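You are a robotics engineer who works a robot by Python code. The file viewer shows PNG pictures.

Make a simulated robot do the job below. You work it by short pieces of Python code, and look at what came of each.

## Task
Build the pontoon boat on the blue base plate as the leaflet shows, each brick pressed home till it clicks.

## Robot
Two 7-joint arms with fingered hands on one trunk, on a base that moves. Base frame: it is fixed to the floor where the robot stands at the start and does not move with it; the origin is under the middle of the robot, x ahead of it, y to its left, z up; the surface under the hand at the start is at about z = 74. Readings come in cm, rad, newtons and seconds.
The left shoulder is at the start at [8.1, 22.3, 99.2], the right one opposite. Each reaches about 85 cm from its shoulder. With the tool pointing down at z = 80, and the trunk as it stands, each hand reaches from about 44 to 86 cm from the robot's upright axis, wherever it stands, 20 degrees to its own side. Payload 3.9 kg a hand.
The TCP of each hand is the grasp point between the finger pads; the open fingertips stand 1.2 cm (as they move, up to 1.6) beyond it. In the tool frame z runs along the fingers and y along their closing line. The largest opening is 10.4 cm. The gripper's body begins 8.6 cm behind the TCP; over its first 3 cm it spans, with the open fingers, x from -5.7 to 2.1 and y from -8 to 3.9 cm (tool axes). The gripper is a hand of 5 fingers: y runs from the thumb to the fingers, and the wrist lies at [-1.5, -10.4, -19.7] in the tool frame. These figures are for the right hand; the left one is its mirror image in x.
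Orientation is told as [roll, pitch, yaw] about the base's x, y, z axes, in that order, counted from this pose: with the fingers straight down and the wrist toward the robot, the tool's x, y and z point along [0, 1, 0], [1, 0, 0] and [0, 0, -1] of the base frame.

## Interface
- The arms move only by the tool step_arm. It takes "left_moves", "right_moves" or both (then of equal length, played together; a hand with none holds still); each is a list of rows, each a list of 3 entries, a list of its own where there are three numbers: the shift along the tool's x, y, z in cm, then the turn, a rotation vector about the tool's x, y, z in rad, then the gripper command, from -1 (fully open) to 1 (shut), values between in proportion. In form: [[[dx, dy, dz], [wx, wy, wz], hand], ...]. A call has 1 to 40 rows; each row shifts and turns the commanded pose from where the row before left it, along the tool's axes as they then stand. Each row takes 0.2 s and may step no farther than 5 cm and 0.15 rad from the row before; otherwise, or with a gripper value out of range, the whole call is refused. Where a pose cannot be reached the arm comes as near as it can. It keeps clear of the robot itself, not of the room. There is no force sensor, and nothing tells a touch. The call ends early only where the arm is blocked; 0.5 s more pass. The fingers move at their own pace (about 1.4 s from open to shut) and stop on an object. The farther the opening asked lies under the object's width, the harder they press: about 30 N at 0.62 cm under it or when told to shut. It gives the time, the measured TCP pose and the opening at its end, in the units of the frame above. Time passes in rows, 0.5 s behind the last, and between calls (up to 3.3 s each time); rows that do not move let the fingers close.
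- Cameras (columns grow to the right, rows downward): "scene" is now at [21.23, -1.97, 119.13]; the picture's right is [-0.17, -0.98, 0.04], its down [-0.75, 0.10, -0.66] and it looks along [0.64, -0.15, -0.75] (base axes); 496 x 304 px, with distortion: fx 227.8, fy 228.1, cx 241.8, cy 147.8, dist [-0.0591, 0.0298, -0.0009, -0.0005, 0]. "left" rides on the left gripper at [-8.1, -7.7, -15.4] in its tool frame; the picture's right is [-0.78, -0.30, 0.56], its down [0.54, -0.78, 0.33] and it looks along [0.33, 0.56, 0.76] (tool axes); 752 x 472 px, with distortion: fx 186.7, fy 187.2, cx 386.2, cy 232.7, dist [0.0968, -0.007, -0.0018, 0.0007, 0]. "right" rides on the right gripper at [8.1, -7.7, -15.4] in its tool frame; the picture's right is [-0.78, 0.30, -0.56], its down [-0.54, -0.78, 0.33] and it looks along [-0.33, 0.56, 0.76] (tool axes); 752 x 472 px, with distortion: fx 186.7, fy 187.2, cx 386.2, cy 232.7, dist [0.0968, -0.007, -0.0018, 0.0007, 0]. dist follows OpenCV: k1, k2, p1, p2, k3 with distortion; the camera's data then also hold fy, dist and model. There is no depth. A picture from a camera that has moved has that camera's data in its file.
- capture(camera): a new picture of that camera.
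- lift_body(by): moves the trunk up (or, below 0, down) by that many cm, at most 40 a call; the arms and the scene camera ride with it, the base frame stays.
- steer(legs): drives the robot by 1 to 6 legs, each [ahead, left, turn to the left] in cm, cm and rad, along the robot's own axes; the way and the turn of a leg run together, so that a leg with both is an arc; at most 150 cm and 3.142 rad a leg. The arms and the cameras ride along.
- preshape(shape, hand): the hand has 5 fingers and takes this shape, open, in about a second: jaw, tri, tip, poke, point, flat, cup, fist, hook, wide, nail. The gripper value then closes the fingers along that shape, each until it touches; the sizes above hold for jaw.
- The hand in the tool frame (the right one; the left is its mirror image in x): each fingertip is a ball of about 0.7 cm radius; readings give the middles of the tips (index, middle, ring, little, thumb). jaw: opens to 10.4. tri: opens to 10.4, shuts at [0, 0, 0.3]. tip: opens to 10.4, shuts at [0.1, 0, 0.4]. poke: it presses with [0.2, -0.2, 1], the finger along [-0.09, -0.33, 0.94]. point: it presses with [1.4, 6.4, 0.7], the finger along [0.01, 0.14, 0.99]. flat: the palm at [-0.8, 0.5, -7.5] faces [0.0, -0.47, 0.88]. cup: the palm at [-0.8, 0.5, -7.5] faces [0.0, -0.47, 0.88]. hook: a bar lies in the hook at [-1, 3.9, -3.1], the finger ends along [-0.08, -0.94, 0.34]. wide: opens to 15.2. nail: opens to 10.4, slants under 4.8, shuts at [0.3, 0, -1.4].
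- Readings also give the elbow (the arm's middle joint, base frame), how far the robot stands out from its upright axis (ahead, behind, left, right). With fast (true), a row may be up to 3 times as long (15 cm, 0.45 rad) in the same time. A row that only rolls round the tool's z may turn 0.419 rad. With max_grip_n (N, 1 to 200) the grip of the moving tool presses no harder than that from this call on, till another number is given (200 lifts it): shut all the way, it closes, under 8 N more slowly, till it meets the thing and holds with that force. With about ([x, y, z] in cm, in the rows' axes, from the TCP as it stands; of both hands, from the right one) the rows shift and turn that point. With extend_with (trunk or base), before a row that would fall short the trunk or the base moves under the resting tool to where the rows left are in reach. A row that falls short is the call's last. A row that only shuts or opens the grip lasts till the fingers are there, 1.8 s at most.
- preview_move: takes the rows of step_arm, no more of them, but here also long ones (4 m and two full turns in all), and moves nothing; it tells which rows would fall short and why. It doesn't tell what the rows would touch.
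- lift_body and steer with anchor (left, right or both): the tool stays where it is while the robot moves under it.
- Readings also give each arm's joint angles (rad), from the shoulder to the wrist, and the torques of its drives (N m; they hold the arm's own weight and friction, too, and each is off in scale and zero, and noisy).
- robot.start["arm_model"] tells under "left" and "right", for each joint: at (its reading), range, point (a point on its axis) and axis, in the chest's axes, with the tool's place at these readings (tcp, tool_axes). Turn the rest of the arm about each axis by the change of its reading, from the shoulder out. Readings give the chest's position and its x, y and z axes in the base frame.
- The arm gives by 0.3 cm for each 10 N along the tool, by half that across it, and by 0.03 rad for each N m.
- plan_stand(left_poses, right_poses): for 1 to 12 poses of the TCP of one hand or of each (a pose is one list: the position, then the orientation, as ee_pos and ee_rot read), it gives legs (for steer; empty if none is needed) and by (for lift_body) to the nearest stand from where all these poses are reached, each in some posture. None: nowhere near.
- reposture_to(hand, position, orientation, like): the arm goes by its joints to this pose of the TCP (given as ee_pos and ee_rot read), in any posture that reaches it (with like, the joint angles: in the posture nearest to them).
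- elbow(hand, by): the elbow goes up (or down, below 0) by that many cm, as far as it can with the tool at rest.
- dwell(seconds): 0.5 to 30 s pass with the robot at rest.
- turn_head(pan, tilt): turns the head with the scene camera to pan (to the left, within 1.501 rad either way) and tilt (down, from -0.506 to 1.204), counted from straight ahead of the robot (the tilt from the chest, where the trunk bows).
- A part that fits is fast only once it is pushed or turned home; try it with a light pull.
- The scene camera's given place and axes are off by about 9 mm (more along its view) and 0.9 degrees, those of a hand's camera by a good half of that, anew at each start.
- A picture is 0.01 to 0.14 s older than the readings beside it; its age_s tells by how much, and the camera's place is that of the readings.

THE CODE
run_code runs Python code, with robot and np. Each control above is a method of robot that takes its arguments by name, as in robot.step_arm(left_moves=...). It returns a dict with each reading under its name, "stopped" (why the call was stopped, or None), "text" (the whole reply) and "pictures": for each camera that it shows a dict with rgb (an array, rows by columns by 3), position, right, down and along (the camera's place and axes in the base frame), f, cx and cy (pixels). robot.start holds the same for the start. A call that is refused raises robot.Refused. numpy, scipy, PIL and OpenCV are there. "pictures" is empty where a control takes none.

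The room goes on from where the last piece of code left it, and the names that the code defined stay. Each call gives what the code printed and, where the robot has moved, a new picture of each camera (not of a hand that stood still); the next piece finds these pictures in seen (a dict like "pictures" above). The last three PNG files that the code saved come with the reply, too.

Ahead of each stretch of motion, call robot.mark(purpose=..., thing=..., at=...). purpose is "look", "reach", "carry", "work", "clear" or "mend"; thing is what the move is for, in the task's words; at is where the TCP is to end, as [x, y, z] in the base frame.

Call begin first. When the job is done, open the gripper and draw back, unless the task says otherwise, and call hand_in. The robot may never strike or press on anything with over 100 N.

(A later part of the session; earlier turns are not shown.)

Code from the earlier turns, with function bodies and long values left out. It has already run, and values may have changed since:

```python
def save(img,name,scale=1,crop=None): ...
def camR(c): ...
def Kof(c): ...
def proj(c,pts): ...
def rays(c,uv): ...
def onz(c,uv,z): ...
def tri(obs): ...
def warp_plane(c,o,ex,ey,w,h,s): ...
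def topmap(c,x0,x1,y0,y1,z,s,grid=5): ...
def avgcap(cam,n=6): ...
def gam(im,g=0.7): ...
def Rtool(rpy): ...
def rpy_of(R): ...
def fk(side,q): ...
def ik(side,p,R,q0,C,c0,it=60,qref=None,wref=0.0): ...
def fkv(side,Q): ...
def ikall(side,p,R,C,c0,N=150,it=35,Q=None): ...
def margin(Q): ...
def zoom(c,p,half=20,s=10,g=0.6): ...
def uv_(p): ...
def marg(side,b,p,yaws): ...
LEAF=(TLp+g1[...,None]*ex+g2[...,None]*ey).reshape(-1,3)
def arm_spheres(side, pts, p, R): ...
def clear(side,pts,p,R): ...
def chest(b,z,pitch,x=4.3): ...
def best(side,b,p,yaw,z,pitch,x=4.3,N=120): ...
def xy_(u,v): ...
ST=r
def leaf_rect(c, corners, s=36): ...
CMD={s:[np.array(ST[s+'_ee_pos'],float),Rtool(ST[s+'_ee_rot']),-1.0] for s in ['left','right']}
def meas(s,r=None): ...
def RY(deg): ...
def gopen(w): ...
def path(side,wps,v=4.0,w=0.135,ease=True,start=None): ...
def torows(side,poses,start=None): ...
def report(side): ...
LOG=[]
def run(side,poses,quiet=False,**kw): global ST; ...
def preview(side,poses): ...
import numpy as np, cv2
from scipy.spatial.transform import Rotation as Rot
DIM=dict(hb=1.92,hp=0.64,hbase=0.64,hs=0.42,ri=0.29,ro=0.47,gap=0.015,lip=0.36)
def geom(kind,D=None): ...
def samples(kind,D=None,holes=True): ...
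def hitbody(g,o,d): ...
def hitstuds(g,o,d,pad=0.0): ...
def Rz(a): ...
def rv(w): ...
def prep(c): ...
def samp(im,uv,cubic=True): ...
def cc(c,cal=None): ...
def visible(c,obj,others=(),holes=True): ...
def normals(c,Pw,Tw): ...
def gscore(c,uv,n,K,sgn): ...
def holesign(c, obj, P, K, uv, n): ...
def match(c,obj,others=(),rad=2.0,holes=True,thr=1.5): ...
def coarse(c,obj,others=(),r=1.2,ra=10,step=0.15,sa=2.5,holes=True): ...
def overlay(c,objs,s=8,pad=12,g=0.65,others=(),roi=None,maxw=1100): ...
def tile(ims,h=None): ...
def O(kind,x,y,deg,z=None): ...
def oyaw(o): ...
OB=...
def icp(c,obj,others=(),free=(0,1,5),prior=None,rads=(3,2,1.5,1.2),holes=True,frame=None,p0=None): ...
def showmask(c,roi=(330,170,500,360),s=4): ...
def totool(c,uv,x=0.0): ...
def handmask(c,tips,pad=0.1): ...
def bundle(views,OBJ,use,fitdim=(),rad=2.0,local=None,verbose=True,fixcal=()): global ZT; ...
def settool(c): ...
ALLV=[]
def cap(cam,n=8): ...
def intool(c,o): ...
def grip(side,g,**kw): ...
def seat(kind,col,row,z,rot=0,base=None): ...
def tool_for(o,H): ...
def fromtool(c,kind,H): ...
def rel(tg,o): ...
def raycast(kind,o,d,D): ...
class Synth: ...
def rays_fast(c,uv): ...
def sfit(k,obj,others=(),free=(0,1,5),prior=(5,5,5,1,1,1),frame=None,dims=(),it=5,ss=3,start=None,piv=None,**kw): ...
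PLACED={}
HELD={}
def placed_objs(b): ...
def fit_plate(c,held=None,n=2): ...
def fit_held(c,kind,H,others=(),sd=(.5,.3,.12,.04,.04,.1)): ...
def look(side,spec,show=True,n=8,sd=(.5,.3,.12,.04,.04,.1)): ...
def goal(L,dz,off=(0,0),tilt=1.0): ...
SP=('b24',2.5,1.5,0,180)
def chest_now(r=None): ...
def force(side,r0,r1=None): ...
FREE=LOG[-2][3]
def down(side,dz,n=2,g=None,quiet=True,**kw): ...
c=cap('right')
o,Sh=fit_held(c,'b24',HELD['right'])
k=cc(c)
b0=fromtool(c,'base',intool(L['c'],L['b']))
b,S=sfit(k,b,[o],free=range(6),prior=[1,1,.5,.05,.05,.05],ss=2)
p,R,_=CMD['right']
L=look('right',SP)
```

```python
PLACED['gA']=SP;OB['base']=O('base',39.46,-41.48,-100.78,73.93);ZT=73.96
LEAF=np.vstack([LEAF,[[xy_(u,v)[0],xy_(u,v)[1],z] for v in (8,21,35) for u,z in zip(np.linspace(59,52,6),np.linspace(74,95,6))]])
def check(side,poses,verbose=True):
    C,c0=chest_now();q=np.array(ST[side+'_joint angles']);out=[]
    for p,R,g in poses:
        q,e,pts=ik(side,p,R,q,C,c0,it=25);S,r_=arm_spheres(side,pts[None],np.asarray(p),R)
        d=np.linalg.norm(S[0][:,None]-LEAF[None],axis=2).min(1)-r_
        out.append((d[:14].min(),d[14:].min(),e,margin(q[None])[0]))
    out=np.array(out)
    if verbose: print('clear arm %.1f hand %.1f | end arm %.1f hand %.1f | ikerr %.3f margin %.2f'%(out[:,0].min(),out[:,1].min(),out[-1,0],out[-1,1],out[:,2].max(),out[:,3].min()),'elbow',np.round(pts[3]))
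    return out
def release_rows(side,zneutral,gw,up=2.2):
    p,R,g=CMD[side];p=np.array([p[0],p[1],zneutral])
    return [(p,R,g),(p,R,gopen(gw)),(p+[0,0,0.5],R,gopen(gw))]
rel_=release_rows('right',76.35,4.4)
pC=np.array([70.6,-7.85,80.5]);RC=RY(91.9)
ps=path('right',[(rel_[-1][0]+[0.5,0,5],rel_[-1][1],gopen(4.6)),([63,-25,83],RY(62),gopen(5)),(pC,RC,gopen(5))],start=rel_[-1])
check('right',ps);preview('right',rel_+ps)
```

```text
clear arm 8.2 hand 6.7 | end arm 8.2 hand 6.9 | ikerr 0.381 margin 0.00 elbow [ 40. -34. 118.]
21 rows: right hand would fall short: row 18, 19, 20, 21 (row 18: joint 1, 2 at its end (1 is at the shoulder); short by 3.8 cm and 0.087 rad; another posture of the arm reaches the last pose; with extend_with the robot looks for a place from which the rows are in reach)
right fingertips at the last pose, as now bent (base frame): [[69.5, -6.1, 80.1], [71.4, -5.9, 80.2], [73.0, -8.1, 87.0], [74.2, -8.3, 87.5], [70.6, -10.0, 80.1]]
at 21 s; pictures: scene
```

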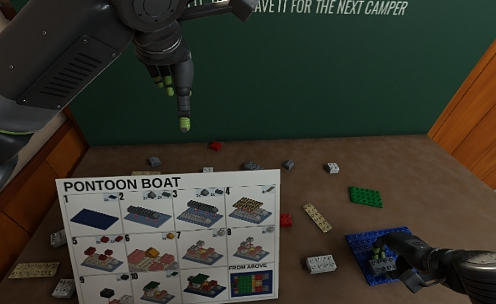

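```python
def sols(side,p,R,N=400,b=None,step=4):
    C,c0=chest_now() if b is None else b
    Q,pts=ikall(side,p,R,C,c0,N=N,it=35)
    if not len(Q): print('none');return
    cl=clear(side,pts,p,R);m=margin(Q);flip=Q[:,1]>np.pi/2
    for f in (0,1):
        seen_=set()
        for i in np.argsort(pts[:,3,2]):
            key=(int(pts[i,3,2]//step),Q[i,5]>0)
            if flip[i]!=f or key in seen_ or m[i]<0.05: continue
            seen_.add(key);print(' ',np.round(Q[i],2),'el',np.round(pts[i,3]),'m %.2f cl %.1f'%(m[i],cl[i]))
print('plate');sols('right',np.array([37.5,-36,80]),RY(-11))
print('C');sols('right',np.array([70.6,-7.85,76]),RY(92))
```

```text
plate
  [ 0.13  0.05  0.94  2.37 -2.62  1.93  2.57] el [ 17. -17.  78.] m 0.07 cl 18.7
  [ 0.1   0.07  0.92  2.37  0.55 -1.91 -0.53] el [ 16. -17.  78.] m 0.09 cl 19.8
  [-0.13  0.27  0.81  2.37  0.72 -1.72 -0.27] el [  8. -22.  80.] m 0.14 cl 20.4
  [-0.34  0.46  0.74  2.37  0.82 -1.52 -0.05] el [  2. -28.  84.] m 0.14 cl 20.4
  [-0.49  0.61  0.72  2.37  0.86 -1.36  0.08] el [ -1. -31.  88.] m 0.14 cl 20.4
  [-0.67  0.77  0.73  2.37  0.89 -1.19  0.24] el [ -3. -35.  93.] m 0.14 cl 20.4
  [-0.76  0.84  0.74  2.37  0.89 -1.1   0.31] el [ -3. -36.  96.] m 0.14 cl 20.4
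  [ 1.28 -0.24  1.76  2.37  2.63  1.94  1.19] el [ 45. -11.  98.] m 0.06 cl 0.4
  [-0.93  0.95  0.8   2.37  0.88 -0.98  0.43] el [ -3. -38. 100.] m 0.14 cl 20.4
  [ 1.38 -0.22  1.84  2.37  2.56  1.89  1.09] el [ 46. -12. 101.] m 0.12 cl 0.9
  [ 1.49 -0.19  1.91  2.37 -0.64 -1.82 -2.15] el [ 47. -13. 104.] m 0.14 cl 1.7
  [ 1.5  -0.18  1.92  2.37  2.49  1.81  0.98] el [ 47. -14. 105.] m 0.14 cl 1.9
  [ 1.61 -0.14  2.    2.37  2.43  1.73  0.88] el [ 48. -15. 108.] m 0.14 cl 3.9
  [ 1.68 -0.11  2.05  2.37 -0.74 -1.68 -2.32] el [ 48. -16. 110.] m 0.14 cl 5.8
  [ 1.74 -0.08  2.08  2.37  2.37  1.63  0.77] el [ 48. -17. 112.] m 0.14 cl 7.7
  [1.9  0.03 2.19 2.37 2.31 1.48 0.62] el [ 47. -20. 117.] m 0.14 cl 13.6
  [ 2.03  0.13  2.26  2.37 -0.87 -1.35 -2.63] el [ 45. -23. 121.] m 0.14 cl 18.6
  [2.08 0.17 2.29 2.37 2.26 1.29 0.46] el [ 44. -24. 122.] m 0.14 cl 20.4
  [2.23 0.31 2.35 2.37 2.25 1.13 0.31] el [ 40. -28. 126.] m 0.14 cl 20.4
  [ 2.26  0.33  2.36  2.37 -0.89 -1.1  -2.85] el [ 39. -29. 127.] m 0.14 cl 20.4
  [2.37 0.44 2.4  2.37 2.26 0.98 0.17] el [ 36. -31. 128.] m 0.14 cl 20.4
  [ 2.92  0.91  2.37  2.37 -0.51 -0.52  2.55] el [ 19. -41. 128.] m 0.05 cl 20.4
  [ 2.6   2.49 -2.42  2.37  0.88 -1.31  0.13] el [ -1. -32.  90.] m 0.08 cl 20.4
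  [ 2.53  2.42 -2.42  2.37 -2.26  1.24 -2.95] el [ -2. -34.  92.] m 0.05 cl 20.4
  [ 2.49  2.39 -2.42  2.37  0.89 -1.2   0.22] el [ -3. -34.  93.] m 0.14 cl 20.4
  [ 2.48  2.38 -2.42  2.37 -2.25  1.2  -2.91] el [ -3. -35.  93.] m 0.09 cl 20.4
  [ 2.38  2.3  -2.4   2.37  0.89 -1.1   0.31] el [ -3. -36.  96.] m 0.14 cl 20.4
  [ 2.36  2.29 -2.39  2.37 -2.25  1.09 -2.82] el [ -3. -37.  96.] m 0.14 cl 20.4
  [ 2.19  2.18 -2.34  2.37 -2.26  0.97 -2.7 ] el [ -3. -39. 101.] m 0.14 cl 20.4
  [ 2.14  2.16 -2.31  2.37  0.87 -0.93  0.47] el [ -3. -39. 102.] m 0.14 cl 20.4
  [ 1.95  2.07 -2.22  2.37  0.84 -0.83  0.59] el [ -2. -41. 106.] m 0.14 cl 20.4
  [ 1.78  2.02 -2.11  2.37 -2.33  0.76 -2.46] el [ -1. -42. 108.] m 0.14 cl 20.4
  [ 1.74  2.01 -2.09  2.37  0.8  -0.74  0.7 ] el [ -1. -42. 109.] m 0.14 cl 20.4
  [ 1.46  1.96 -1.89  2.37 -2.42  0.65 -2.29] el [  0. -43. 112.] m 0.14 cl 20.4
  [ 1.39  1.95 -1.84  2.37  0.7  -0.63  0.9 ] el [  1. -43. 113.] m 0.14 cl 20.4
  [ 1.01  1.93 -1.56  2.37 -2.57  0.54 -2.03] el [  3. -43. 117.] m 0.14 cl 20.4
  [ 1.01  1.93 -1.56  2.37  0.57 -0.54  1.11] el [  3. -43. 117.] m 0.14 cl 20.4
  [ 0.64  1.95 -1.28  2.37  0.38 -0.47  1.38] el [  6. -43. 120.] m 0.14 cl 20.4
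  [ 0.64  1.96 -1.28  2.37 -2.76  0.47 -1.76] el [  6. -43. 120.] m 0.10 cl 20.4
  [ 0.14  2.06 -0.94  2.37 -0.07 -0.43  1.96] el [ 12. -43. 125.] m 0.14 cl 20.4
  [-0.09  2.16 -0.83  2.37  2.8   0.47 -0.83] el [ 16. -42. 127.] m 0.06 cl 20.4
  [-0.19  2.21 -0.78  2.37 -0.47 -0.5   2.49] el [ 18. -41. 128.] m 0.14 cl 20.4
  [-0.2   2.22 -0.78  2.37  2.67  0.5  -0.64] el [ 18. -41. 128.] m 0.14 cl 20.4
C
  [ 1.03 -0.09  0.07  0.81  0.55 -1.8  -1.6 ] el [ 43. -14.  93.] m 0.21 cl -1.1
  [ 1.03  0.02 -0.19  0.81 -2.31  1.73  1.63] el [ 42. -18.  93.] m 0.28 cl 1.2
  [ 1.15  0.24 -0.82  0.81 -1.7   1.49  1.74] el [ 43. -24.  96.] m 0.52 cl 4.7
  [ 1.15  0.24 -0.83  0.81  1.44 -1.48 -1.4 ] el [ 43. -24.  96.] m 0.52 cl 4.7
  [ 1.32  0.33 -1.33  0.81  1.89 -1.29 -1.42] el [ 44. -26. 100.] m 0.72 cl 5.8
  [ 1.36  0.33 -1.43  0.81 -1.15  1.25  1.71] el [ 44. -26. 101.] m 0.74 cl 5.9
  [ 1.48  0.33 -1.74  0.81  2.27 -1.15 -1.5 ] el [ 45. -26. 104.] m 0.59 cl 5.8
  [ 1.48  0.33 -1.74  0.81 -0.86  1.15  1.64] el [ 45. -26. 104.] m 0.73 cl 5.8
  [ 1.62  0.28 -2.15  0.81  2.71 -1.05 -1.65] el [ 46. -25. 108.] m 0.15 cl 5.4
  [ 1.63  0.27 -2.16  0.81 -0.42  1.05  1.49] el [ 46. -25. 108.] m 0.40 cl 5.4
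at 21 s; pictures: none, as the robot has not moved
```

```python
def jpath(side,q0,q1,n=15,verbose=True):
    C,c0=chest_now();Q=np.linspace(q0,q1,n);t_,Rt,pts,_=fkv(side,Q);P_=t_@C.T+c0;Rw=C@Rt;pts=pts@C.T+c0;cl=[]
    for i in range(n):
        S,r_=arm_spheres(side,pts[i][None],P_[i],Rw[i]);cl.append((np.linalg.norm(S[0][:,None]-LEAF[None],axis=2).min(1)-r_).min())
    if verbose:
        for i in range(0,n,2): print(np.round(P_[i]),np.round(np.degrees(rpy_of(Rw[i]))),np.round(pts[i,3]),round(cl[i],1))
    return P_,Rw,np.array(cl)
C,c0=chest_now()
qs,e,_=ik('right',[39,-36,85],RY(-5),ST['right_joint angles'],C,c0);print(np.round(qs,2))
for tgt,yaw in [([62,-24,85],62),([69,-12,84],90),([52,-32,85],35)]:
    Q,pts=ikall('right',tgt,RY(yaw),C,c0,N=500)
    ok=(Q[:,1]<1.5)&(pts[:,3,2]>97)&(pts[:,3,2]<108)&(margin(Q)>0.25)
    Q=Q[ok];d=np.abs(Q-qs).sum(1);i=d.argmin();print(tgt,np.round(Q[i],2),d[i]);jpath('right',qs,Q[i])
```

```text
[ 0.24  2.19 -0.89  2.37  0.26 -0.24  1.66]
[62, -24, 85] [ 1.2   0.98 -1.08  1.52 -1.37  1.19  2.32] 6.914714795336747
[ 39. -36.  85.] [ 0. -0. -5.] [ 10. -40. 129.] 21.9
[ 44. -34.  86.] [  8. -11.   5.] [  9. -43. 123.] 20.7
[ 48. -31.  87.] [ 11. -19.  15.] [  9. -45. 118.] 17.4
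[ 51. -28.  87.] [ 11. -23.  27.] [ 11. -46. 113.] 14.6
[ 53. -26.  86.] [  9. -23.  39.] [ 14. -46. 108.] 12.6
[ 56. -25.  85.] [  6. -19.  50.] [ 18. -45. 105.] 12.2
[ 59. -24.  85.] [  3. -11.  58.] [ 24. -44. 103.] 12.8
[ 62. -24.  85.] [ 0.  0. 62.] [ 29. -42. 103.] 11.7
[69, -12, 84] [ 1.45  0.52 -1.38  1.05 -1.16  1.33  1.86] 7.890620542774297
[ 39. -36.  85.] [ 0. -0. -5.] [ 10. -40. 129.] 21.9
[ 45. -35.  85.] [  8. -12.   4.] [  9. -44. 121.] 22.2
[ 50. -33.  84.] [ 12. -21.  15.] [ 10. -46. 114.] 20.0
[ 55. -29.  83.] [ 12. -27.  28.] [ 14. -46. 107.] 17.2
[ 59. -24.  82.] [  9. -29.  45.] [ 21. -45. 103.] 15.0
[ 63. -19.  81.] [  4. -25.  63.] [ 28. -42. 101.] 11.8
[ 66. -15.  82.] [  1. -15.  78.] [ 35. -37. 102.] 9.9
[ 69. -12.  84.] [ 0.  0. 90.] [ 42. -32. 105.] 6.7
[52, -32, 85] [ 0.64  1.44 -0.65  1.92 -1.47  0.9   2.73] 5.7821514615953955
[ 39. -36.  85.] [ 0. -0. -5.] [ 10. -40. 129.] 21.9
[ 43. -33.  86.] [ 6. -8.  4.] [ 10. -42. 125.] 19.9
[ 46. -30.  88.] [ 10. -13.  14.] [  9. -43. 122.] 16.1
[ 47. -28.  88.] [ 11. -16.  23.] [ 10. -45. 119.] 13.4
[ 48. -27.  88.] [ 10. -15.  30.] [ 10. -45. 116.] 12.2
[ 49. -28.  87.] [  8. -12.  36.] [ 11. -46. 113.] 12.5
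[ 50. -29.  86.] [ 4. -6. 37.] [ 13. -46. 110.] 14.5
[ 52. -32.  85.] [ 0.  0. 35.] [ 15. -46. 107.] 17.6
at 21 s; pictures: none, as the robot has not moved
```

```python
for tgt,yaw in [([64,-21,85],70),([69,-11,84],90),([52,-32,85],35)]:
    Q,pts=ikall('right',tgt,RY(yaw),C,c0,N=800)
    ok=(Q[:,1]<1.5)&(pts[:,3,2]>95)&(pts[:,3,2]<103)&(margin(Q)>0.25)&(Q[:,5]<0)
    Q=Q[ok];d=np.abs(Q-qs).sum(1);i=d.argmin();print(tgt,np.round(Q[i],2),d[i]);jpath('right',qs,Q[i])
```

```text
[64, -21, 85] [ 1.13  0.81 -0.89  1.42  1.67 -1.37 -0.92] 8.345670578411646
[ 39. -36.  85.] [ 0. -0. -5.] [ 10. -40. 129.] 21.9
[ 44. -41.  84.] [-8. -5. -6.] [  9. -43. 123.] 20.8
[ 47. -44.  83.] [-13.  -5.  -6.] [ 10. -45. 117.] 20.1
[ 50. -45.  81.] [-15.   0.  -2.] [ 12. -46. 111.] 19.0
[ 54. -42.  79.] [-12.   6.   7.] [ 16. -46. 106.] 17.1
[ 57. -37.  79.] [-7. 10. 23.] [ 21. -44. 102.] 14.6
[ 61. -29.  81.] [-1.  8. 45.] [ 27. -42. 100.] 12.1
[ 64. -21.  85.] [ 0.  0. 70.] [ 33. -39. 100.] 9.8
[69, -11, 84] [ 1.23  0.41 -0.88  1.06  1.58 -1.55 -1.21] 9.595859195263813
[ 39. -36.  85.] [ 0. -0. -5.] [ 10. -40. 129.] 21.9
[ 45. -43.  84.] [-10.  -7.  -6.] [  9. -44. 121.] 20.9
[ 49. -46.  81.] [-16.  -5.  -6.] [ 11. -46. 113.] 20.3
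[ 53. -46.  78.] [-18.   2.  -2.] [ 15. -46. 106.] 19.1
[ 58. -42.  76.] [-14.  10.  10.] [ 21. -44. 101.] 16.6
[ 63. -33.  76.] [-6. 14. 32.] [ 28. -40.  98.] 12.8
[ 67. -23.  79.] [ 1. 10. 60.] [ 35. -35.  97.] 8.8
[ 69. -11.  84.] [ 0.  0. 90.] [ 42. -29.  99.] 6.0
[52, -32, 85] [ 0.33  1.32 -0.25  1.92  1.58 -1.05 -0.4 ] 6.260175376530855
[ 39. -36.  85.] [ 0. -0. -5.] [ 10. -40. 129.] 21.9
[ 43. -38.  85.] [-5. -3. -3.] [ 10. -42. 125.] 20.0
[ 46. -39.  85.] [-9. -4. -0.] [ 11. -44. 121.] 18.5
[ 48. -39.  84.] [-12.  -2.   2.] [ 11. -45. 118.] 17.4
[ 49. -39.  84.] [-12.   1.   7.] [ 12. -46. 114.] 16.7
[ 50. -37.  84.] [-9.  3. 13.] [ 13. -46. 110.] 16.5
[ 51. -35.  84.] [-5.  4. 23.] [ 14. -46. 106.] 16.9
[ 52. -32.  85.] [ 0.  0. 35.] [ 15. -45. 103.] 17.6
at 21 s; pictures: none, as the robot has not moved
```

```python
def repose(side,p,R,like):
    global ST
    r=robot.reposture_to(hand=side,position=[float(x) for x in p],orientation=[float(x) for x in rpy_of(R)],like=[float(x) for x in like]);ST=r
    CMD[side][0]=np.array(p,float);CMD[side][1]=R.copy();print('stopped:',r['stopped']);report(side)
robot.mark(purpose='clear',thing='grey 2x4 brick',at=[39,-36,85])
rel_=release_rows('right',76.35,4.4)
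ps=rel_+path('right',[(rel_[-1][0]+[0.2,0,3],rel_[-1][1],gopen(4.6)),([39,-36,85],RY(-5),gopen(5))],start=rel_[-1])
run('right',ps)
c=cap('right')
robot.mark(purpose='reach',thing='grey 2x4 brick',at=[70.6,-7.85,75.8])
repose('right',[56,-29,86],RY(45),[0.6,1.2,-0.45,1.75,1.62,-1.15,-0.55])
ps=path('right',[([66,-18,84.5],RY(78),gopen(5)),(pC,RC,gopen(5))])
check('right',ps);preview('right',ps)
k=cc(c);b,S=fit_plate(c);o,Sh=sfit(k,seat(*SP,base=b),free=range(6),prior=[.5,.5,.5,.05,.05,.05],frame=b[2]);print(b[1],oyaw(b),rel(seat(*SP,base=b),o))
save(gam(c['rgb'],0.6),'a.png',5,(290,190,450,350))
```

```text
right t 23.9 pos [ 38.84 -35.98  85.09] rpy [-0.06  0.46 -5.04] err [-0.16  0.02  0.09] [-0.     0.008 -0.001] w 4.85 q [0.206, 2.21, -0.876, 2.386, 0.175, -0.253, 1.754] el [10.9, -40.73, 128.94]
stopped: None
right t 27.0 pos [ 56.12 -28.95  86.22] rpy [ 0.29 -0.11 45.21] err [0.12 0.05 0.22] [0.005 0.002 0.004] w 4.85 q [0.686, 1.14, -0.478, 1.808, 1.569, -1.225, -0.522] el [20.57, -43.99, 99.61]
clear arm 5.2 hand 6.3 | end arm 5.2 hand 6.9 | ikerr 0.000 margin 0.46 elbow [ 43. -25.  97.]
9 rows: every row is in reach
[ 39.47119784 -41.55461942  73.93839356] -100.75193112817102 (array([-0.028, -0.041,  0.091]), array([-0.05,  0.29, -0.05]))
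at 27 s; pictures: scene, right, a.png
```

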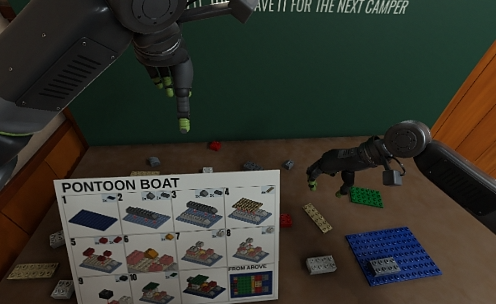

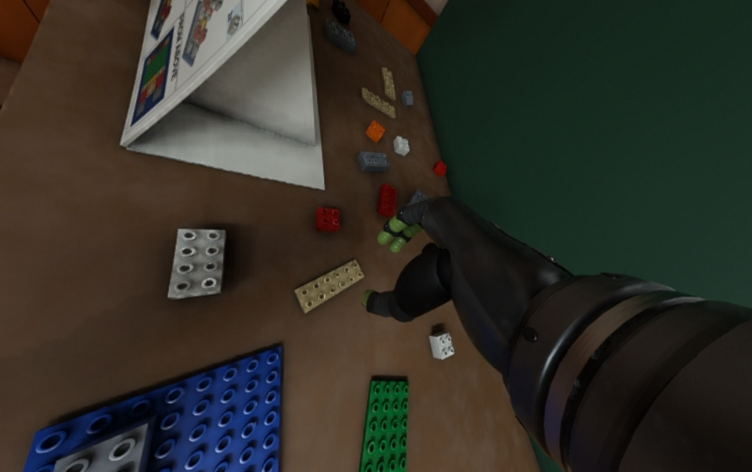

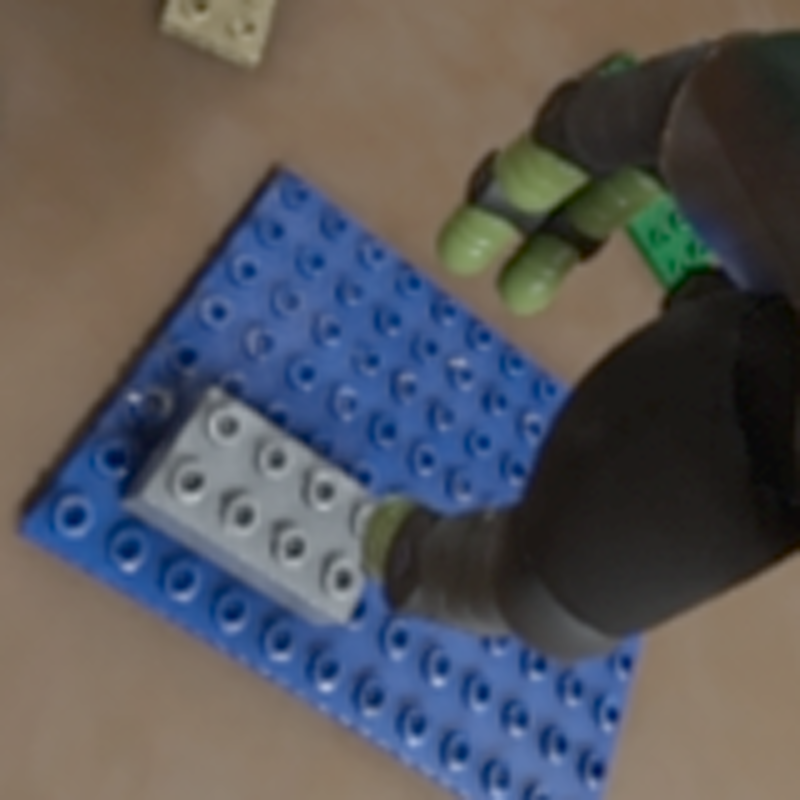

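```python
VA=cap('right')
def find(side,name,show=True,r=0.8,ra=8,others=(),c=None):
    c=c or cap(side);k=cc(c);o=OB[name];o=O(o[0],o[1][0],o[1][1],oyaw(o))
    o,s_=coarse(k,o,others,r=r,ra=ra);o,m=icp(k,o,others,rads=(2,1.5,1.2))
    o,S=sfit(k,O(o[0],o[1][0],o[1][1],oyaw(o)),others,free=(0,1,2,5),prior=[1,1,.015,1,1,.2],it=6)
    OB[name]=o;print(name,np.round(o[1],2),round(oyaw(o),1),'med',round(S.med,1),'rms',round(m['rms'],2))
    if show: save(np.hstack([cv2.resize(S.show(o,6),(800,400)),cv2.resize(overlay(k,[o],s=7),(400,400))]),'find.png')
    return c,o
run('right',ps)
c,o=find('right','gC')
```

```text
right t 29.5 pos [70.78 -7.93 80.55] rpy [-0.11 -0.11 91.85] err [ 0.18 -0.08  0.05] [ 0.002 -0.002 -0.001] w 4.85 q [1.19, 0.281, -0.824, 0.93, 1.463, -1.538, -1.29] el [42.97, -25.17, 97.21]
gC [71.06 -7.56 73.96] 2.4 med 1.2 rms 0.31
at 29 s; pictures: scene, right, find.png
```

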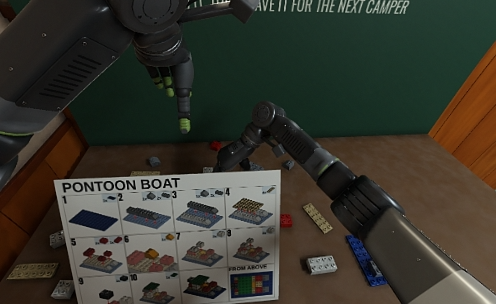

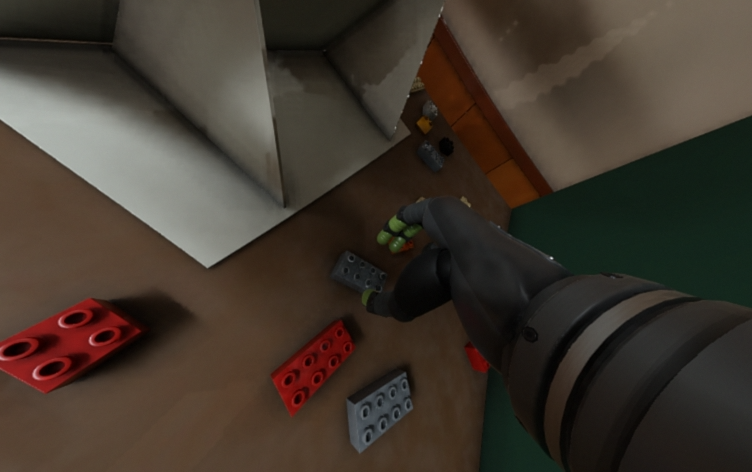

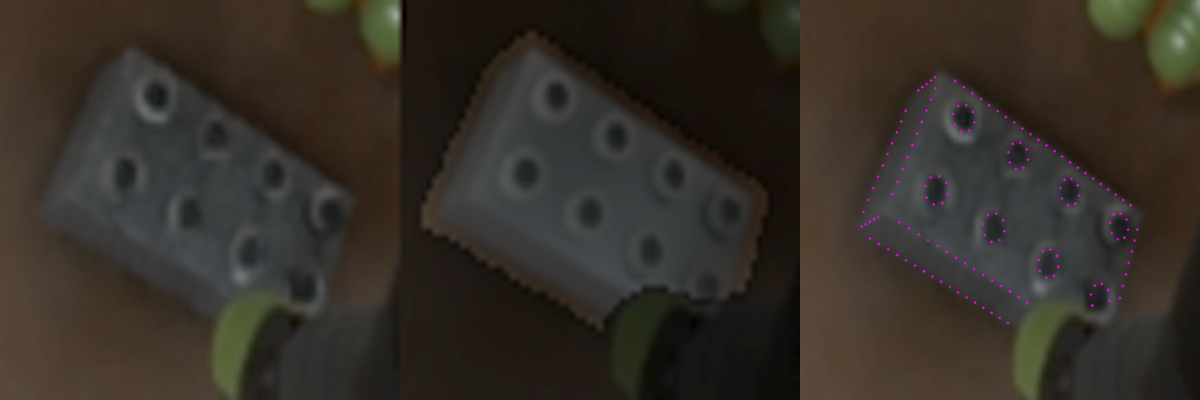

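```python
def tyaw(R): return np.degrees(rpy_of(R)[2])
def wrap(a,per=360): return (a+per/2)%per-per/2
def grasp_pose(side,c,o,yaw_off,per,h=1.9,xy=(0,-0.1)):
    """yaw_off: tool yaw minus object yaw"""
    dy=wrap(oyaw(o)+yaw_off-tyaw(c['tR']),per);Rg=RY(tyaw(CMD[side][1])+dy)
    return CMD[side][0]+(o[1]-c['tp'])+[0,0,h]-Rg@np.array([xy[0],xy[1],0]),Rg
PK={}
def pick(side,name,c,o,yaw_off,per,thing,h=1.9,xy=(0,-0.1),w=4.8,gn=20,others=()):
    pg,Rg=grasp_pose(side,c,o,yaw_off,per,h,xy)
    robot.mark(purpose='reach',thing=thing,at=pg.tolist())
    ps=path(side,[(pg+[0,0,2.2],Rg,gopen(w)),(pg,Rg,gopen(w))],v=2.5)
    ok=run(side,ps+[(pg,Rg,1.0)],max_grip_n=gn)
    c2=cap(side);k=cc(c2);o2,m=icp(k,o,others,rads=(3,2,1.5,1.2))
    o2,S=sfit(k,o2,others,free=(0,1,2,5),prior=[1,1,.04,1,1,.2],it=6);HELD[side]=intool(c2,o2);T=np.array(ST[side+'_fingertips'])
    PK[side]=dict(H=HELD[side],tips=T,c=c2,kind=o[0])
    print('in hand',np.round(HELD[side][0],2),'yaw rel',round(wrap(oyaw(o2)+yaw_off-tyaw(c2['tR']),per),1),'tips',T[[0,1,4]].tolist(),'med',round(S.med,1))
    return ok
def carry_path(side,spec,vias=(),hover=1.2,off=(0,0),lift=3.5,g=1.0):
    """picks the seat's symmetric twin that needs the least turn from yaw_pref"""
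    tg=seat(*spec);p,R=tool_for(tg,HELD[side]);R=RY(tyaw(R));p=p+OB['base'][2]@np.array([off[0],off[1],hover])
    p0,Ra,_=CMD[side]
    return path(side,[(p0+[0,0,lift],Ra,g)]+[(np.array(v[0],float),RY(v[1]),g) for v in vias]+[(p+[0,0,2.5],R,g),(p,R,g)]),p,R
def twin(side,kind,col,row,z,rots,pref):
    return min([(kind,col,row,z,r) for r in rots],key=lambda s:abs(wrap(tyaw(tool_for(seat(*s),HELD[side])[1])-pref)))
pick('right','gC',c,o,90,180,'grey 2x4 brick')
SP=twin('right','b24',6.5,1.5,0,(0,180),-10)
ps,p,R=carry_path('right',SP,vias=[([62,-24,82],62)],hover=2.6,off=(0.35,0))
print(SP,p,tyaw(R));check('right',ps);preview('right',ps)
```

```text
right t 32.3 pos [71.02 -7.54 75.69] rpy [ 6.000e-02 -1.700e-01  9.236e+01] err [-0.01  0.02 -0.01] [ 0.003  0.001 -0.002] w 2.46 q [1.157, 0.227, -0.833, 0.794, 1.438, -1.475, -1.408] el [42.63, -23.28, 95.75]
in hand [0.09 0.01 1.77] yaw rel 0.5 tips [[0.98, 2.03, 0.35], [-0.9, 1.98, 0.39], [0.05, -2.11, 0.19]] med 1.1
('b24', 6.5, 1.5, 0, 0) [ 35.9239927  -42.87558053  78.92521382] -11.308630379590367
clear arm 4.7 hand 5.7 | end arm 32.8 hand 26.0 | ikerr 0.000 margin 0.32 elbow [ 12. -42. 126.]
18 rows: every row is in reach
at 32 s; pictures: scene, right
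```

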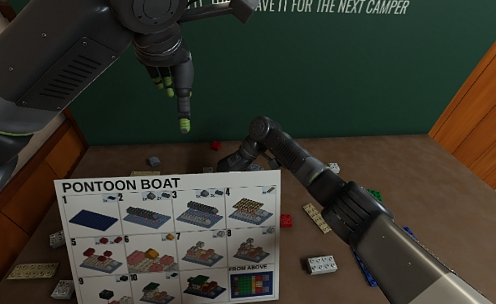

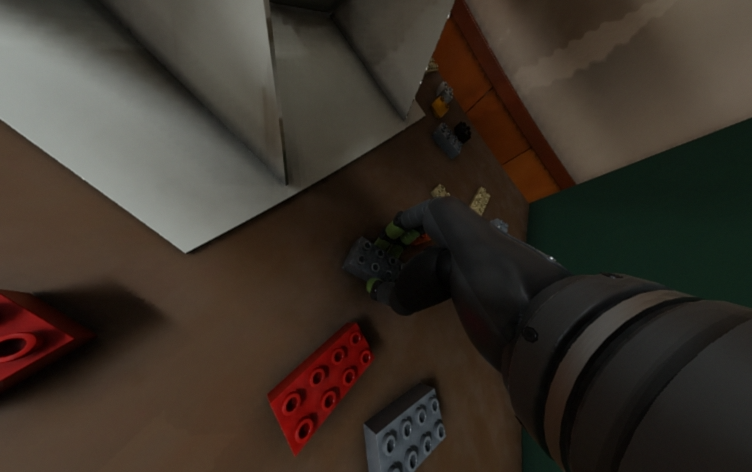

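```python
DIM['hbase']=0.64
def fit_held(c,side,others=(),sd=(.4,.035,.07,.03,.03,.1),tight=True):
    k=cc(c);pk=PK[side];kind=pk['kind'];T=c['tips'];fi=pk.get('fing',[0,1])
    Hp=np.array(HELD[side][0]);mid=lambda T:(T[fi].mean(0)+T[4])/2
    H0=pk['H'][0]+(mid(T)-mid(pk['tips']))*[1,0.6,1];H0[0]=Hp[0];H0[2]+=pk.get('dz',0)
    o0=fromtool(c,kind,(H0,pk['H'][1]));os_=fromtool(c,kind,HELD[side])
    o,m=icp(k,os_,others,free=range(6),prior=sd,frame=c['tR'],rads=(2.5,2,1.5))
    return sfit(k,o0,others,free=range(6),prior=np.array(sd)/3.5,frame=c['tR'],it=8,start=o)
def look(side,spec,show=True,n=8,sd=(.4,.06,.08,.04,.04,.15),img='look.png'):
    c=cap(side,n);o,Sh=fit_held(c,side,sd=sd);b,S=fit_plate(c,o);tg=seat(*spec,base=b)
    HELD[side]=intool(c,o);d,a=rel(tg,o);OB['base']=O('base',b[1][0],b[1][1],oyaw(b))
    L=dict(c=c,o=o,b=b,tg=tg,d=d,a=a,cmd=[np.copy(x) for x in CMD[side]],side=side,spec=spec);c['L']=L
    los=b[2].T@(o[1]+[0,0,1.5]-cc(c)['position']);los/=-los[2];L['los']=los
    s0=-(d[:2]@los[:2])/(los[:2]@los[:2]);L['z0']=d[2]-s0;L['perp']=d[:2]+s0*los[:2]
    print('offset',d,'deg',a,'| if centred z=%.2f'%L['z0'],np.round(L['perp'],2),'| in hand',np.round(HELD[side][0],2),'med',round(Sh.med,1),'| plate',np.round(b[1],2),round(oyaw(b),2),round(S.med,1),'| camTCP',np.round(c['tp'],2),'| tips',c['tips'][[0,1,4]].tolist())
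    if show:
        u=proj(cc(c),o[1]+[0,0,1]);hw=42 if spec[0][0]!='p' else 62;roi=(int(u[0]-hw),int(u[1]-hw),int(u[0]+hw),int(u[1]+hw));z=500/2/hw
        im=gam(cv2.resize(c['rgb'][roi[1]:roi[3],roi[0]:roi[2]],(500,500),interpolation=cv2.INTER_CUBIC),.6)
        save(np.hstack([im,cv2.resize(overlay(cc(c),[o,b]+placed_objs(b),roi=roi,s=z,g=.6),(500,500))]),img)
    return L
ps,p,R=carry_path('right',SP,vias=[([62,-24,82],62)],hover=1.3,off=(0.6,0))
robot.mark(purpose='carry',thing='grey 2x4 brick',at=tool_for(seat(*SP),HELD['right'])[0].tolist())
run('right',ps);FREE=LOG[-1][3]
L=look('right',SP)
```

```text
right t 36.4 pos [ 35.76 -43.16  77.75] rpy [ -0.11   0.34 -11.23] err [-0.12 -0.04  0.1 ] [-0.001  0.006  0.001] w 2.45 q [-0.023, 2.093, -0.993, 2.157, 2.379, 0.332, -0.497] el [14.56, -43.03, 125.09]
offset [ 0.597 -0.114  1.247] deg [-0.52 -0.55  0.37] | if centred z=1.75 [ 0.35 -0.36] | in hand [0.03 0.03 1.83] med 3.2 | plate [ 39.43 -41.6   73.94] -100.61 3.6 | camTCP [ 35.74 -43.16  77.66] | tips [[0.98, 2.03, 0.35], [-0.9, 1.98, 0.39], [-0.01, -2.05, 0.32]]
at 36 s; pictures: scene, right, look.png
```

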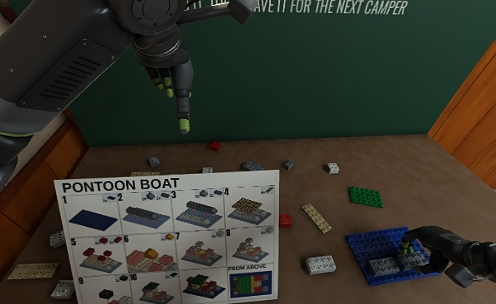

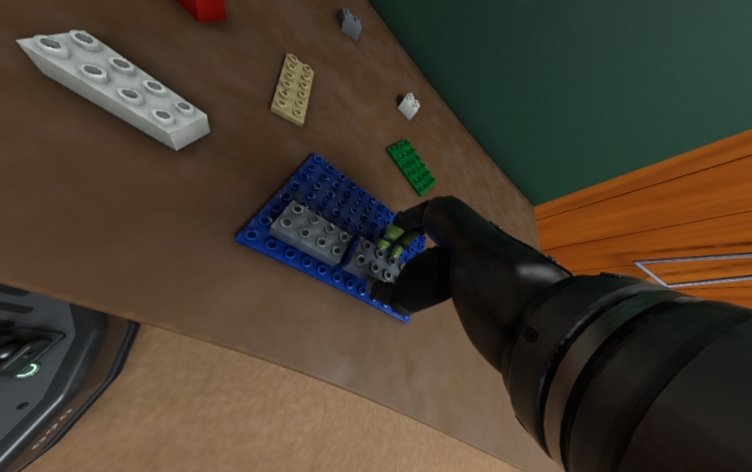

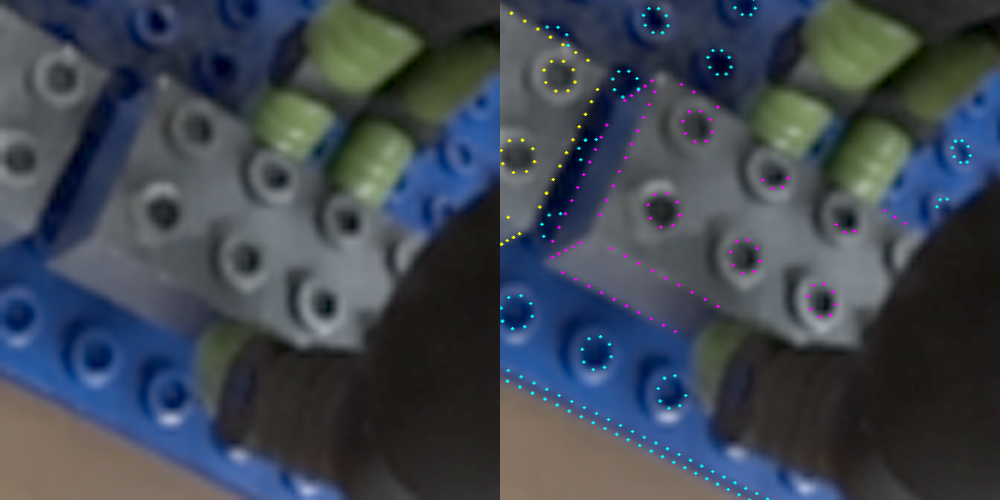

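```python
def settle(L,zs=(0.75,0.6,0.25),off=(0,0),tilt=0.6,first=0.25):
    side=L['side'];ps=[]
    for i,z in enumerate(zs):
        o_=np.array(off,float)+(L['d'][:2]*first if i==0 and len(zs)>2 else 0)
        p,R=goal(L,z,off=o_,tilt=tilt);ps.append((p,R,1.0))
    return run(side,ps)
robot.mark(purpose='work',thing='grey 2x4 brick',at=goal(L,0)[0].tolist())
settle(L)
L=look('right',SP);print(force('right',FREE)[0])
```

```text
right t 38.2 pos [ 36.21 -42.53  76.66] rpy [  0.29  -0.17 -11.75] err [0.12 0.04 0.01] [-0.     0.003 -0.001] w 2.44 q [-0.066, 2.063, -0.962, 2.154, 2.405, 0.368, -0.522] el [14.7, -43.19, 124.31]
offset [0.028 0.059 0.284] deg [0.24 0.09 0.09] | if centred z=0.37 [-0.02  0.02] | in hand [-0.05  0.02  1.82] med 3.4 | plate [ 39.49 -41.47  74.  ] -101.07 3.6 | camTCP [ 36.08 -42.42  76.75] | tips [[0.82, 2.06, 0.39], [-0.9, 1.98, 0.39], [-0.02, -2.09, 0.31]]
[ 2.4  0.2 -5.3]
at 38 s; pictures: scene, right, look.png
```

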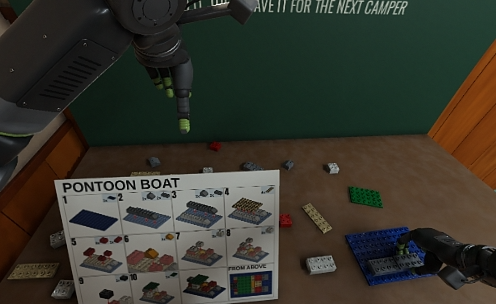

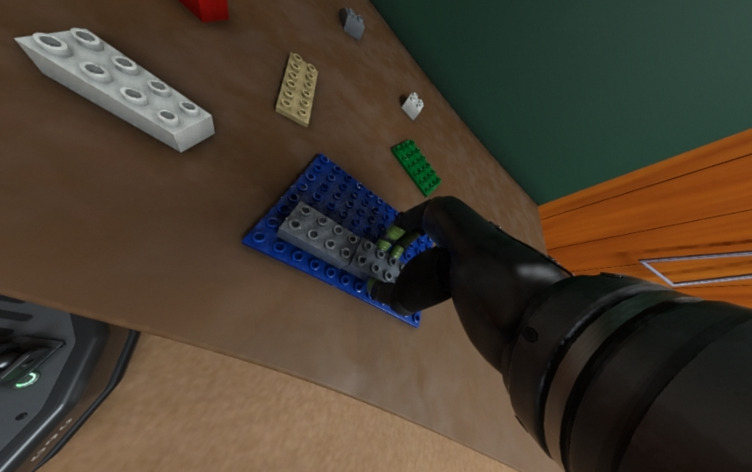

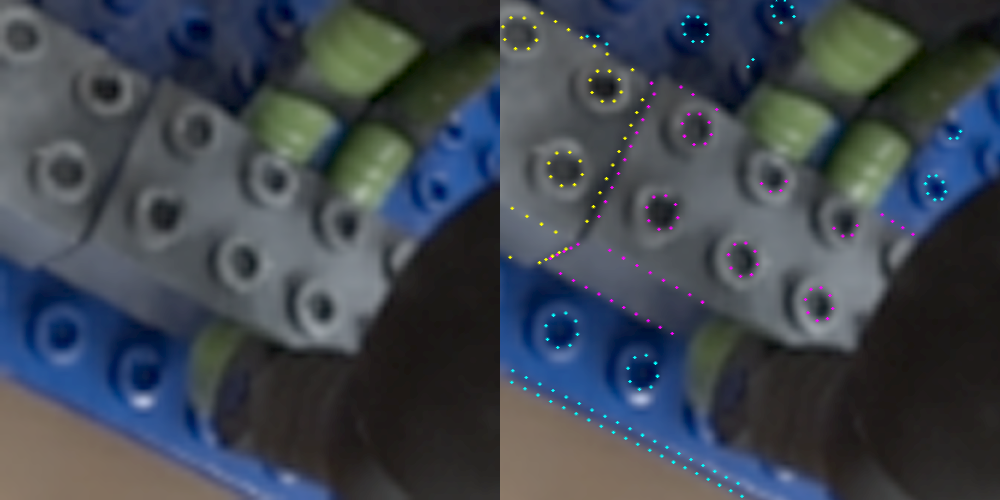

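```python
ZN=CMD['right'][0][2]-0.3
down('right',1.3,n=3,quiet=False)
L=look('right',SP);print(force('right',FREE)[0])
```

```text
right t 39.1 pos [ 36.15 -42.56  76.3 ] rpy [  0.17  -0.57 -11.69] err [0.06 0.01 0.95] [-0.004 -0.004 -0.   ] w 2.44 q [-0.086, 2.049, -0.948, 2.143, 2.412, 0.379, -0.531] el [14.71, -43.49, 123.99]
offset [0.15  0.11  0.047] deg [-0.16 -0.71 -0.45] | if centred z=0.31 [ 0.02 -0.02] | in hand [-0.17 -0.04  1.76] med 3.3 | plate [ 39.5  -41.58  74.08] -100.92 3.5 | camTCP [ 36.2  -42.55  76.52] | tips [[0.81, 1.92, 0.44], [-0.89, 1.91, 0.27], [-0.03, -2.28, 0.25]]
[  0.7   1.5 -15. ]
at 39 s; pictures: scene, right, look.png
```

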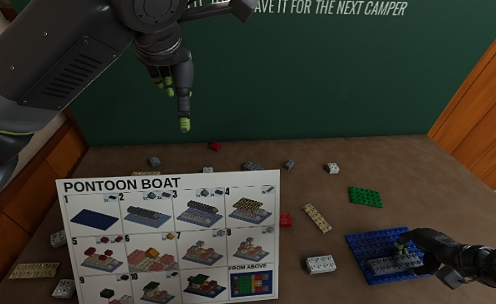

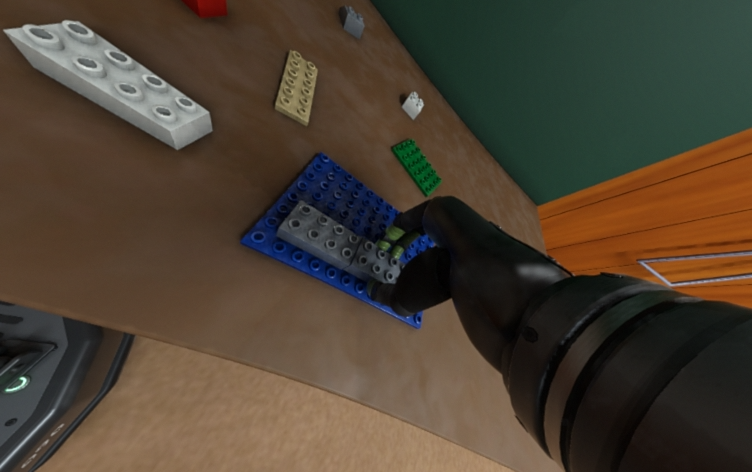

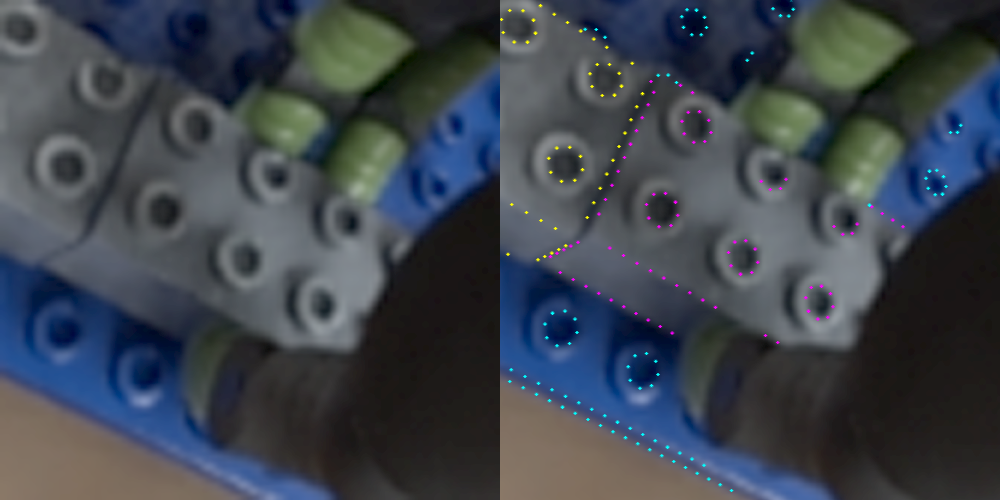

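```python
PK['right']['dz']=-0.25
p,R,_=CMD['right']
run('right',[(p,R,1),(p,R,1),(p-[0,0,.2],R,1),(p-[0,0,.45],R,1)],max_grip_n=200)
L=look('right',SP);print(force('right',FREE)[0])
```

```text
right t 40.2 pos [ 36.26 -42.68  76.14] rpy [ -0.11  -0.63 -11.92] err [ 0.17 -0.11  1.24] [-0.009 -0.004 -0.004] w 2.34 q [-0.096, 2.044, -0.942, 2.138, 2.417, 0.384, -0.536] el [14.68, -43.69, 123.68]
offset [0.062 0.07  0.08 ] deg [ 0.33 -0.01 -0.  ] | if centred z=0.21 [-0.  0.] | in hand [-0.01 -0.07  1.53] med 3.6 | plate [ 39.57 -41.61  74.06] -101.04 3.6 | camTCP [ 36.23 -42.64  76.3 ] | tips [[0.9, 1.83, 0.29], [-0.75, 1.84, 0.32], [-0.01, -2.11, 0.21]]
[  0.8   3.2 -19.6]
at 40 s; pictures: scene, look.png
```

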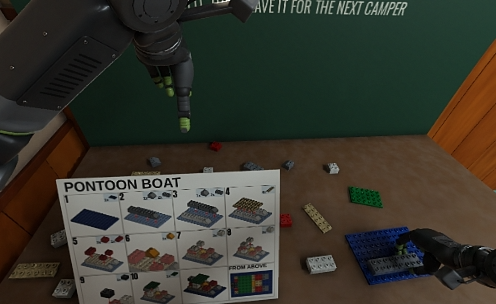

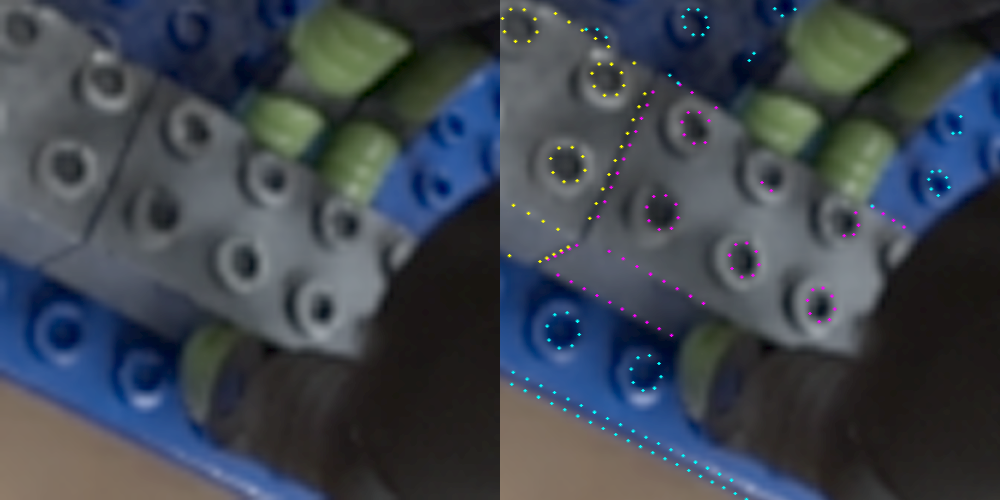

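```python
def zfit(c,b,spec,extra=(),free=(2,),z0=0.1):
    k=cc(c);oth=[seat(*v,base=b) for v in PLACED.values() if v!=spec]+list(extra);tg=seat(*spec,base=b)
    o,S=sfit(k,tg,oth,free=free,prior=[.05,.05,.5,.05,.05,.02],frame=b[2],it=8,start=(tg[0],tg[1]+[0,0,z0],tg[2]))
    return (np.round(S.y,3),round(S.med,1)) if S else None
for Lx in [v['L'] for v in ALLV if 'L' in v][-3:]:
    print('A',zfit(Lx['c'],Lx['b'],PLACED['gA'],[Lx['o']]),'C',zfit(Lx['c'],Lx['b'],SP),zfit(Lx['c'],Lx['b'],SP,free=(2,3,4)))
cs=cap('scene',2)
save(np.hstack([gam(cv2.resize(v['rgb'][215:310,290:410],None,fx=5,fy=5,interpolation=cv2.INTER_CUBIC),.6) for v in [v for v in ALLV if 'L' in v][-2:]]),'a.png')
save(gam(cs['rgb'],.6),'b.png',10,(355,235,445,295))
```

```text
A (array([-0.002]), np.float64(2.9)) C (array([0.355]), np.float64(3.2)) (array([ 0.364, -0.002, -0.01 ]), np.float64(3.2))
A (array([0.]), np.float64(3.1)) C (array([0.307]), np.float64(3.2)) (array([ 0.305, -0.002,  0.002]), np.float64(3.2))
A (array([-0.008]), np.float64(3.1)) C (array([0.153]), np.float64(3.5)) (array([ 0.15 , -0.009,  0.01 ]), np.float64(3.6))
at 40 s; pictures: a.png, b.png
```

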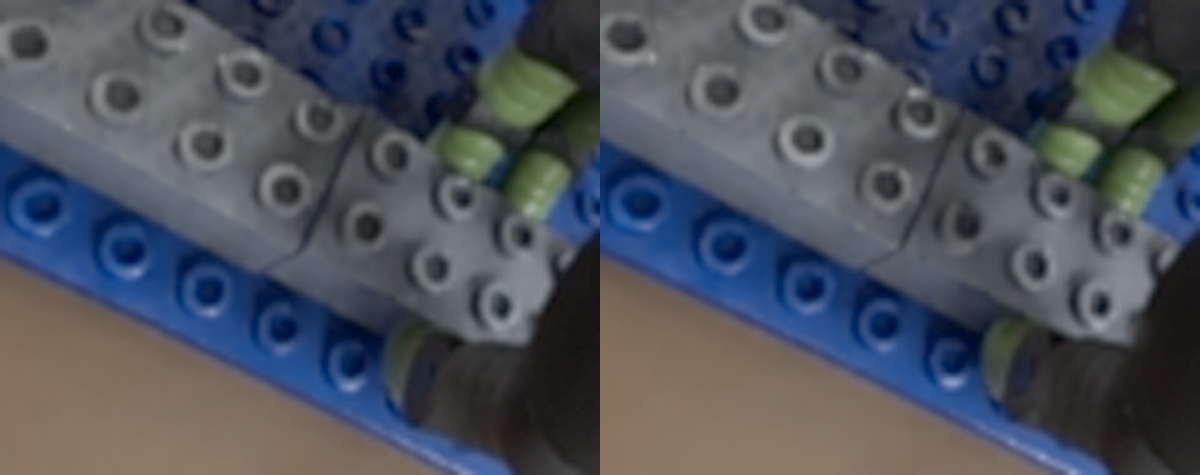

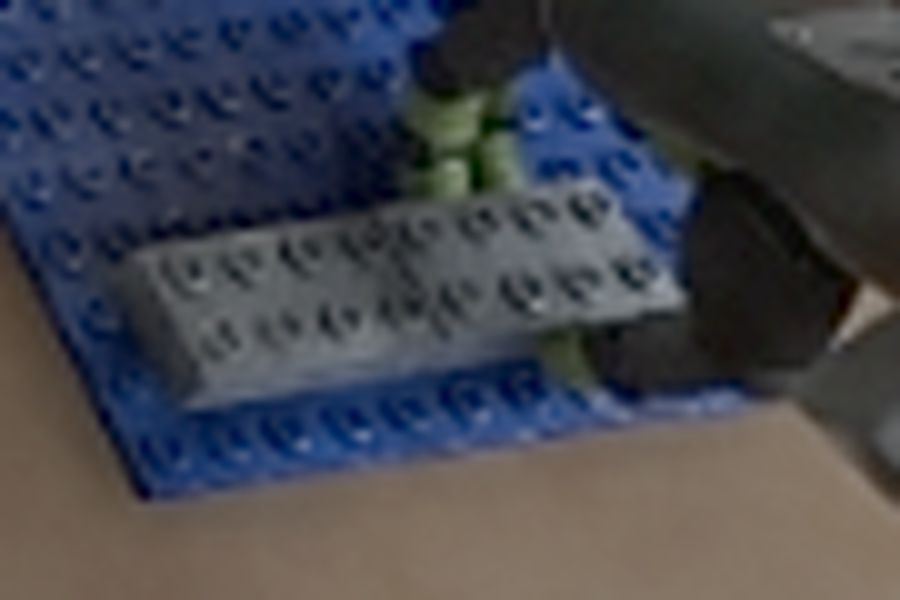

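```python
down('right',0.5,n=2,quiet=False)
L=look('right',SP);print(force('right',FREE)[0],'C',zfit(L['c'],L['b'],SP))
```

```text
right t 40.8 pos [ 36.28 -42.68  76.12] rpy [ -0.17  -0.63 -11.92] err [ 0.19 -0.11  1.72] [-0.01  -0.004 -0.004] w 2.36 q [-0.101, 2.04, -0.935, 2.135, 2.421, 0.384, -0.538] el [14.94, -43.84, 123.65]
offset [0.048 0.092 0.093] deg [0.73 0.2  0.18] | if centred z=0.23 [-0.02  0.02] | in hand [ 0.   -0.07  1.51] med 3.5 | plate [ 39.58 -41.61  74.04] -101.07 3.7 | camTCP [ 36.26 -42.64  76.28] | tips [[0.9, 1.83, 0.29], [-0.74, 1.81, 0.19], [-0.01, -2.11, 0.21]]
[  3.1   1.7 -33.4] C (array([0.157]), np.float64(3.4))
at 41 s; pictures: scene, look.png
```

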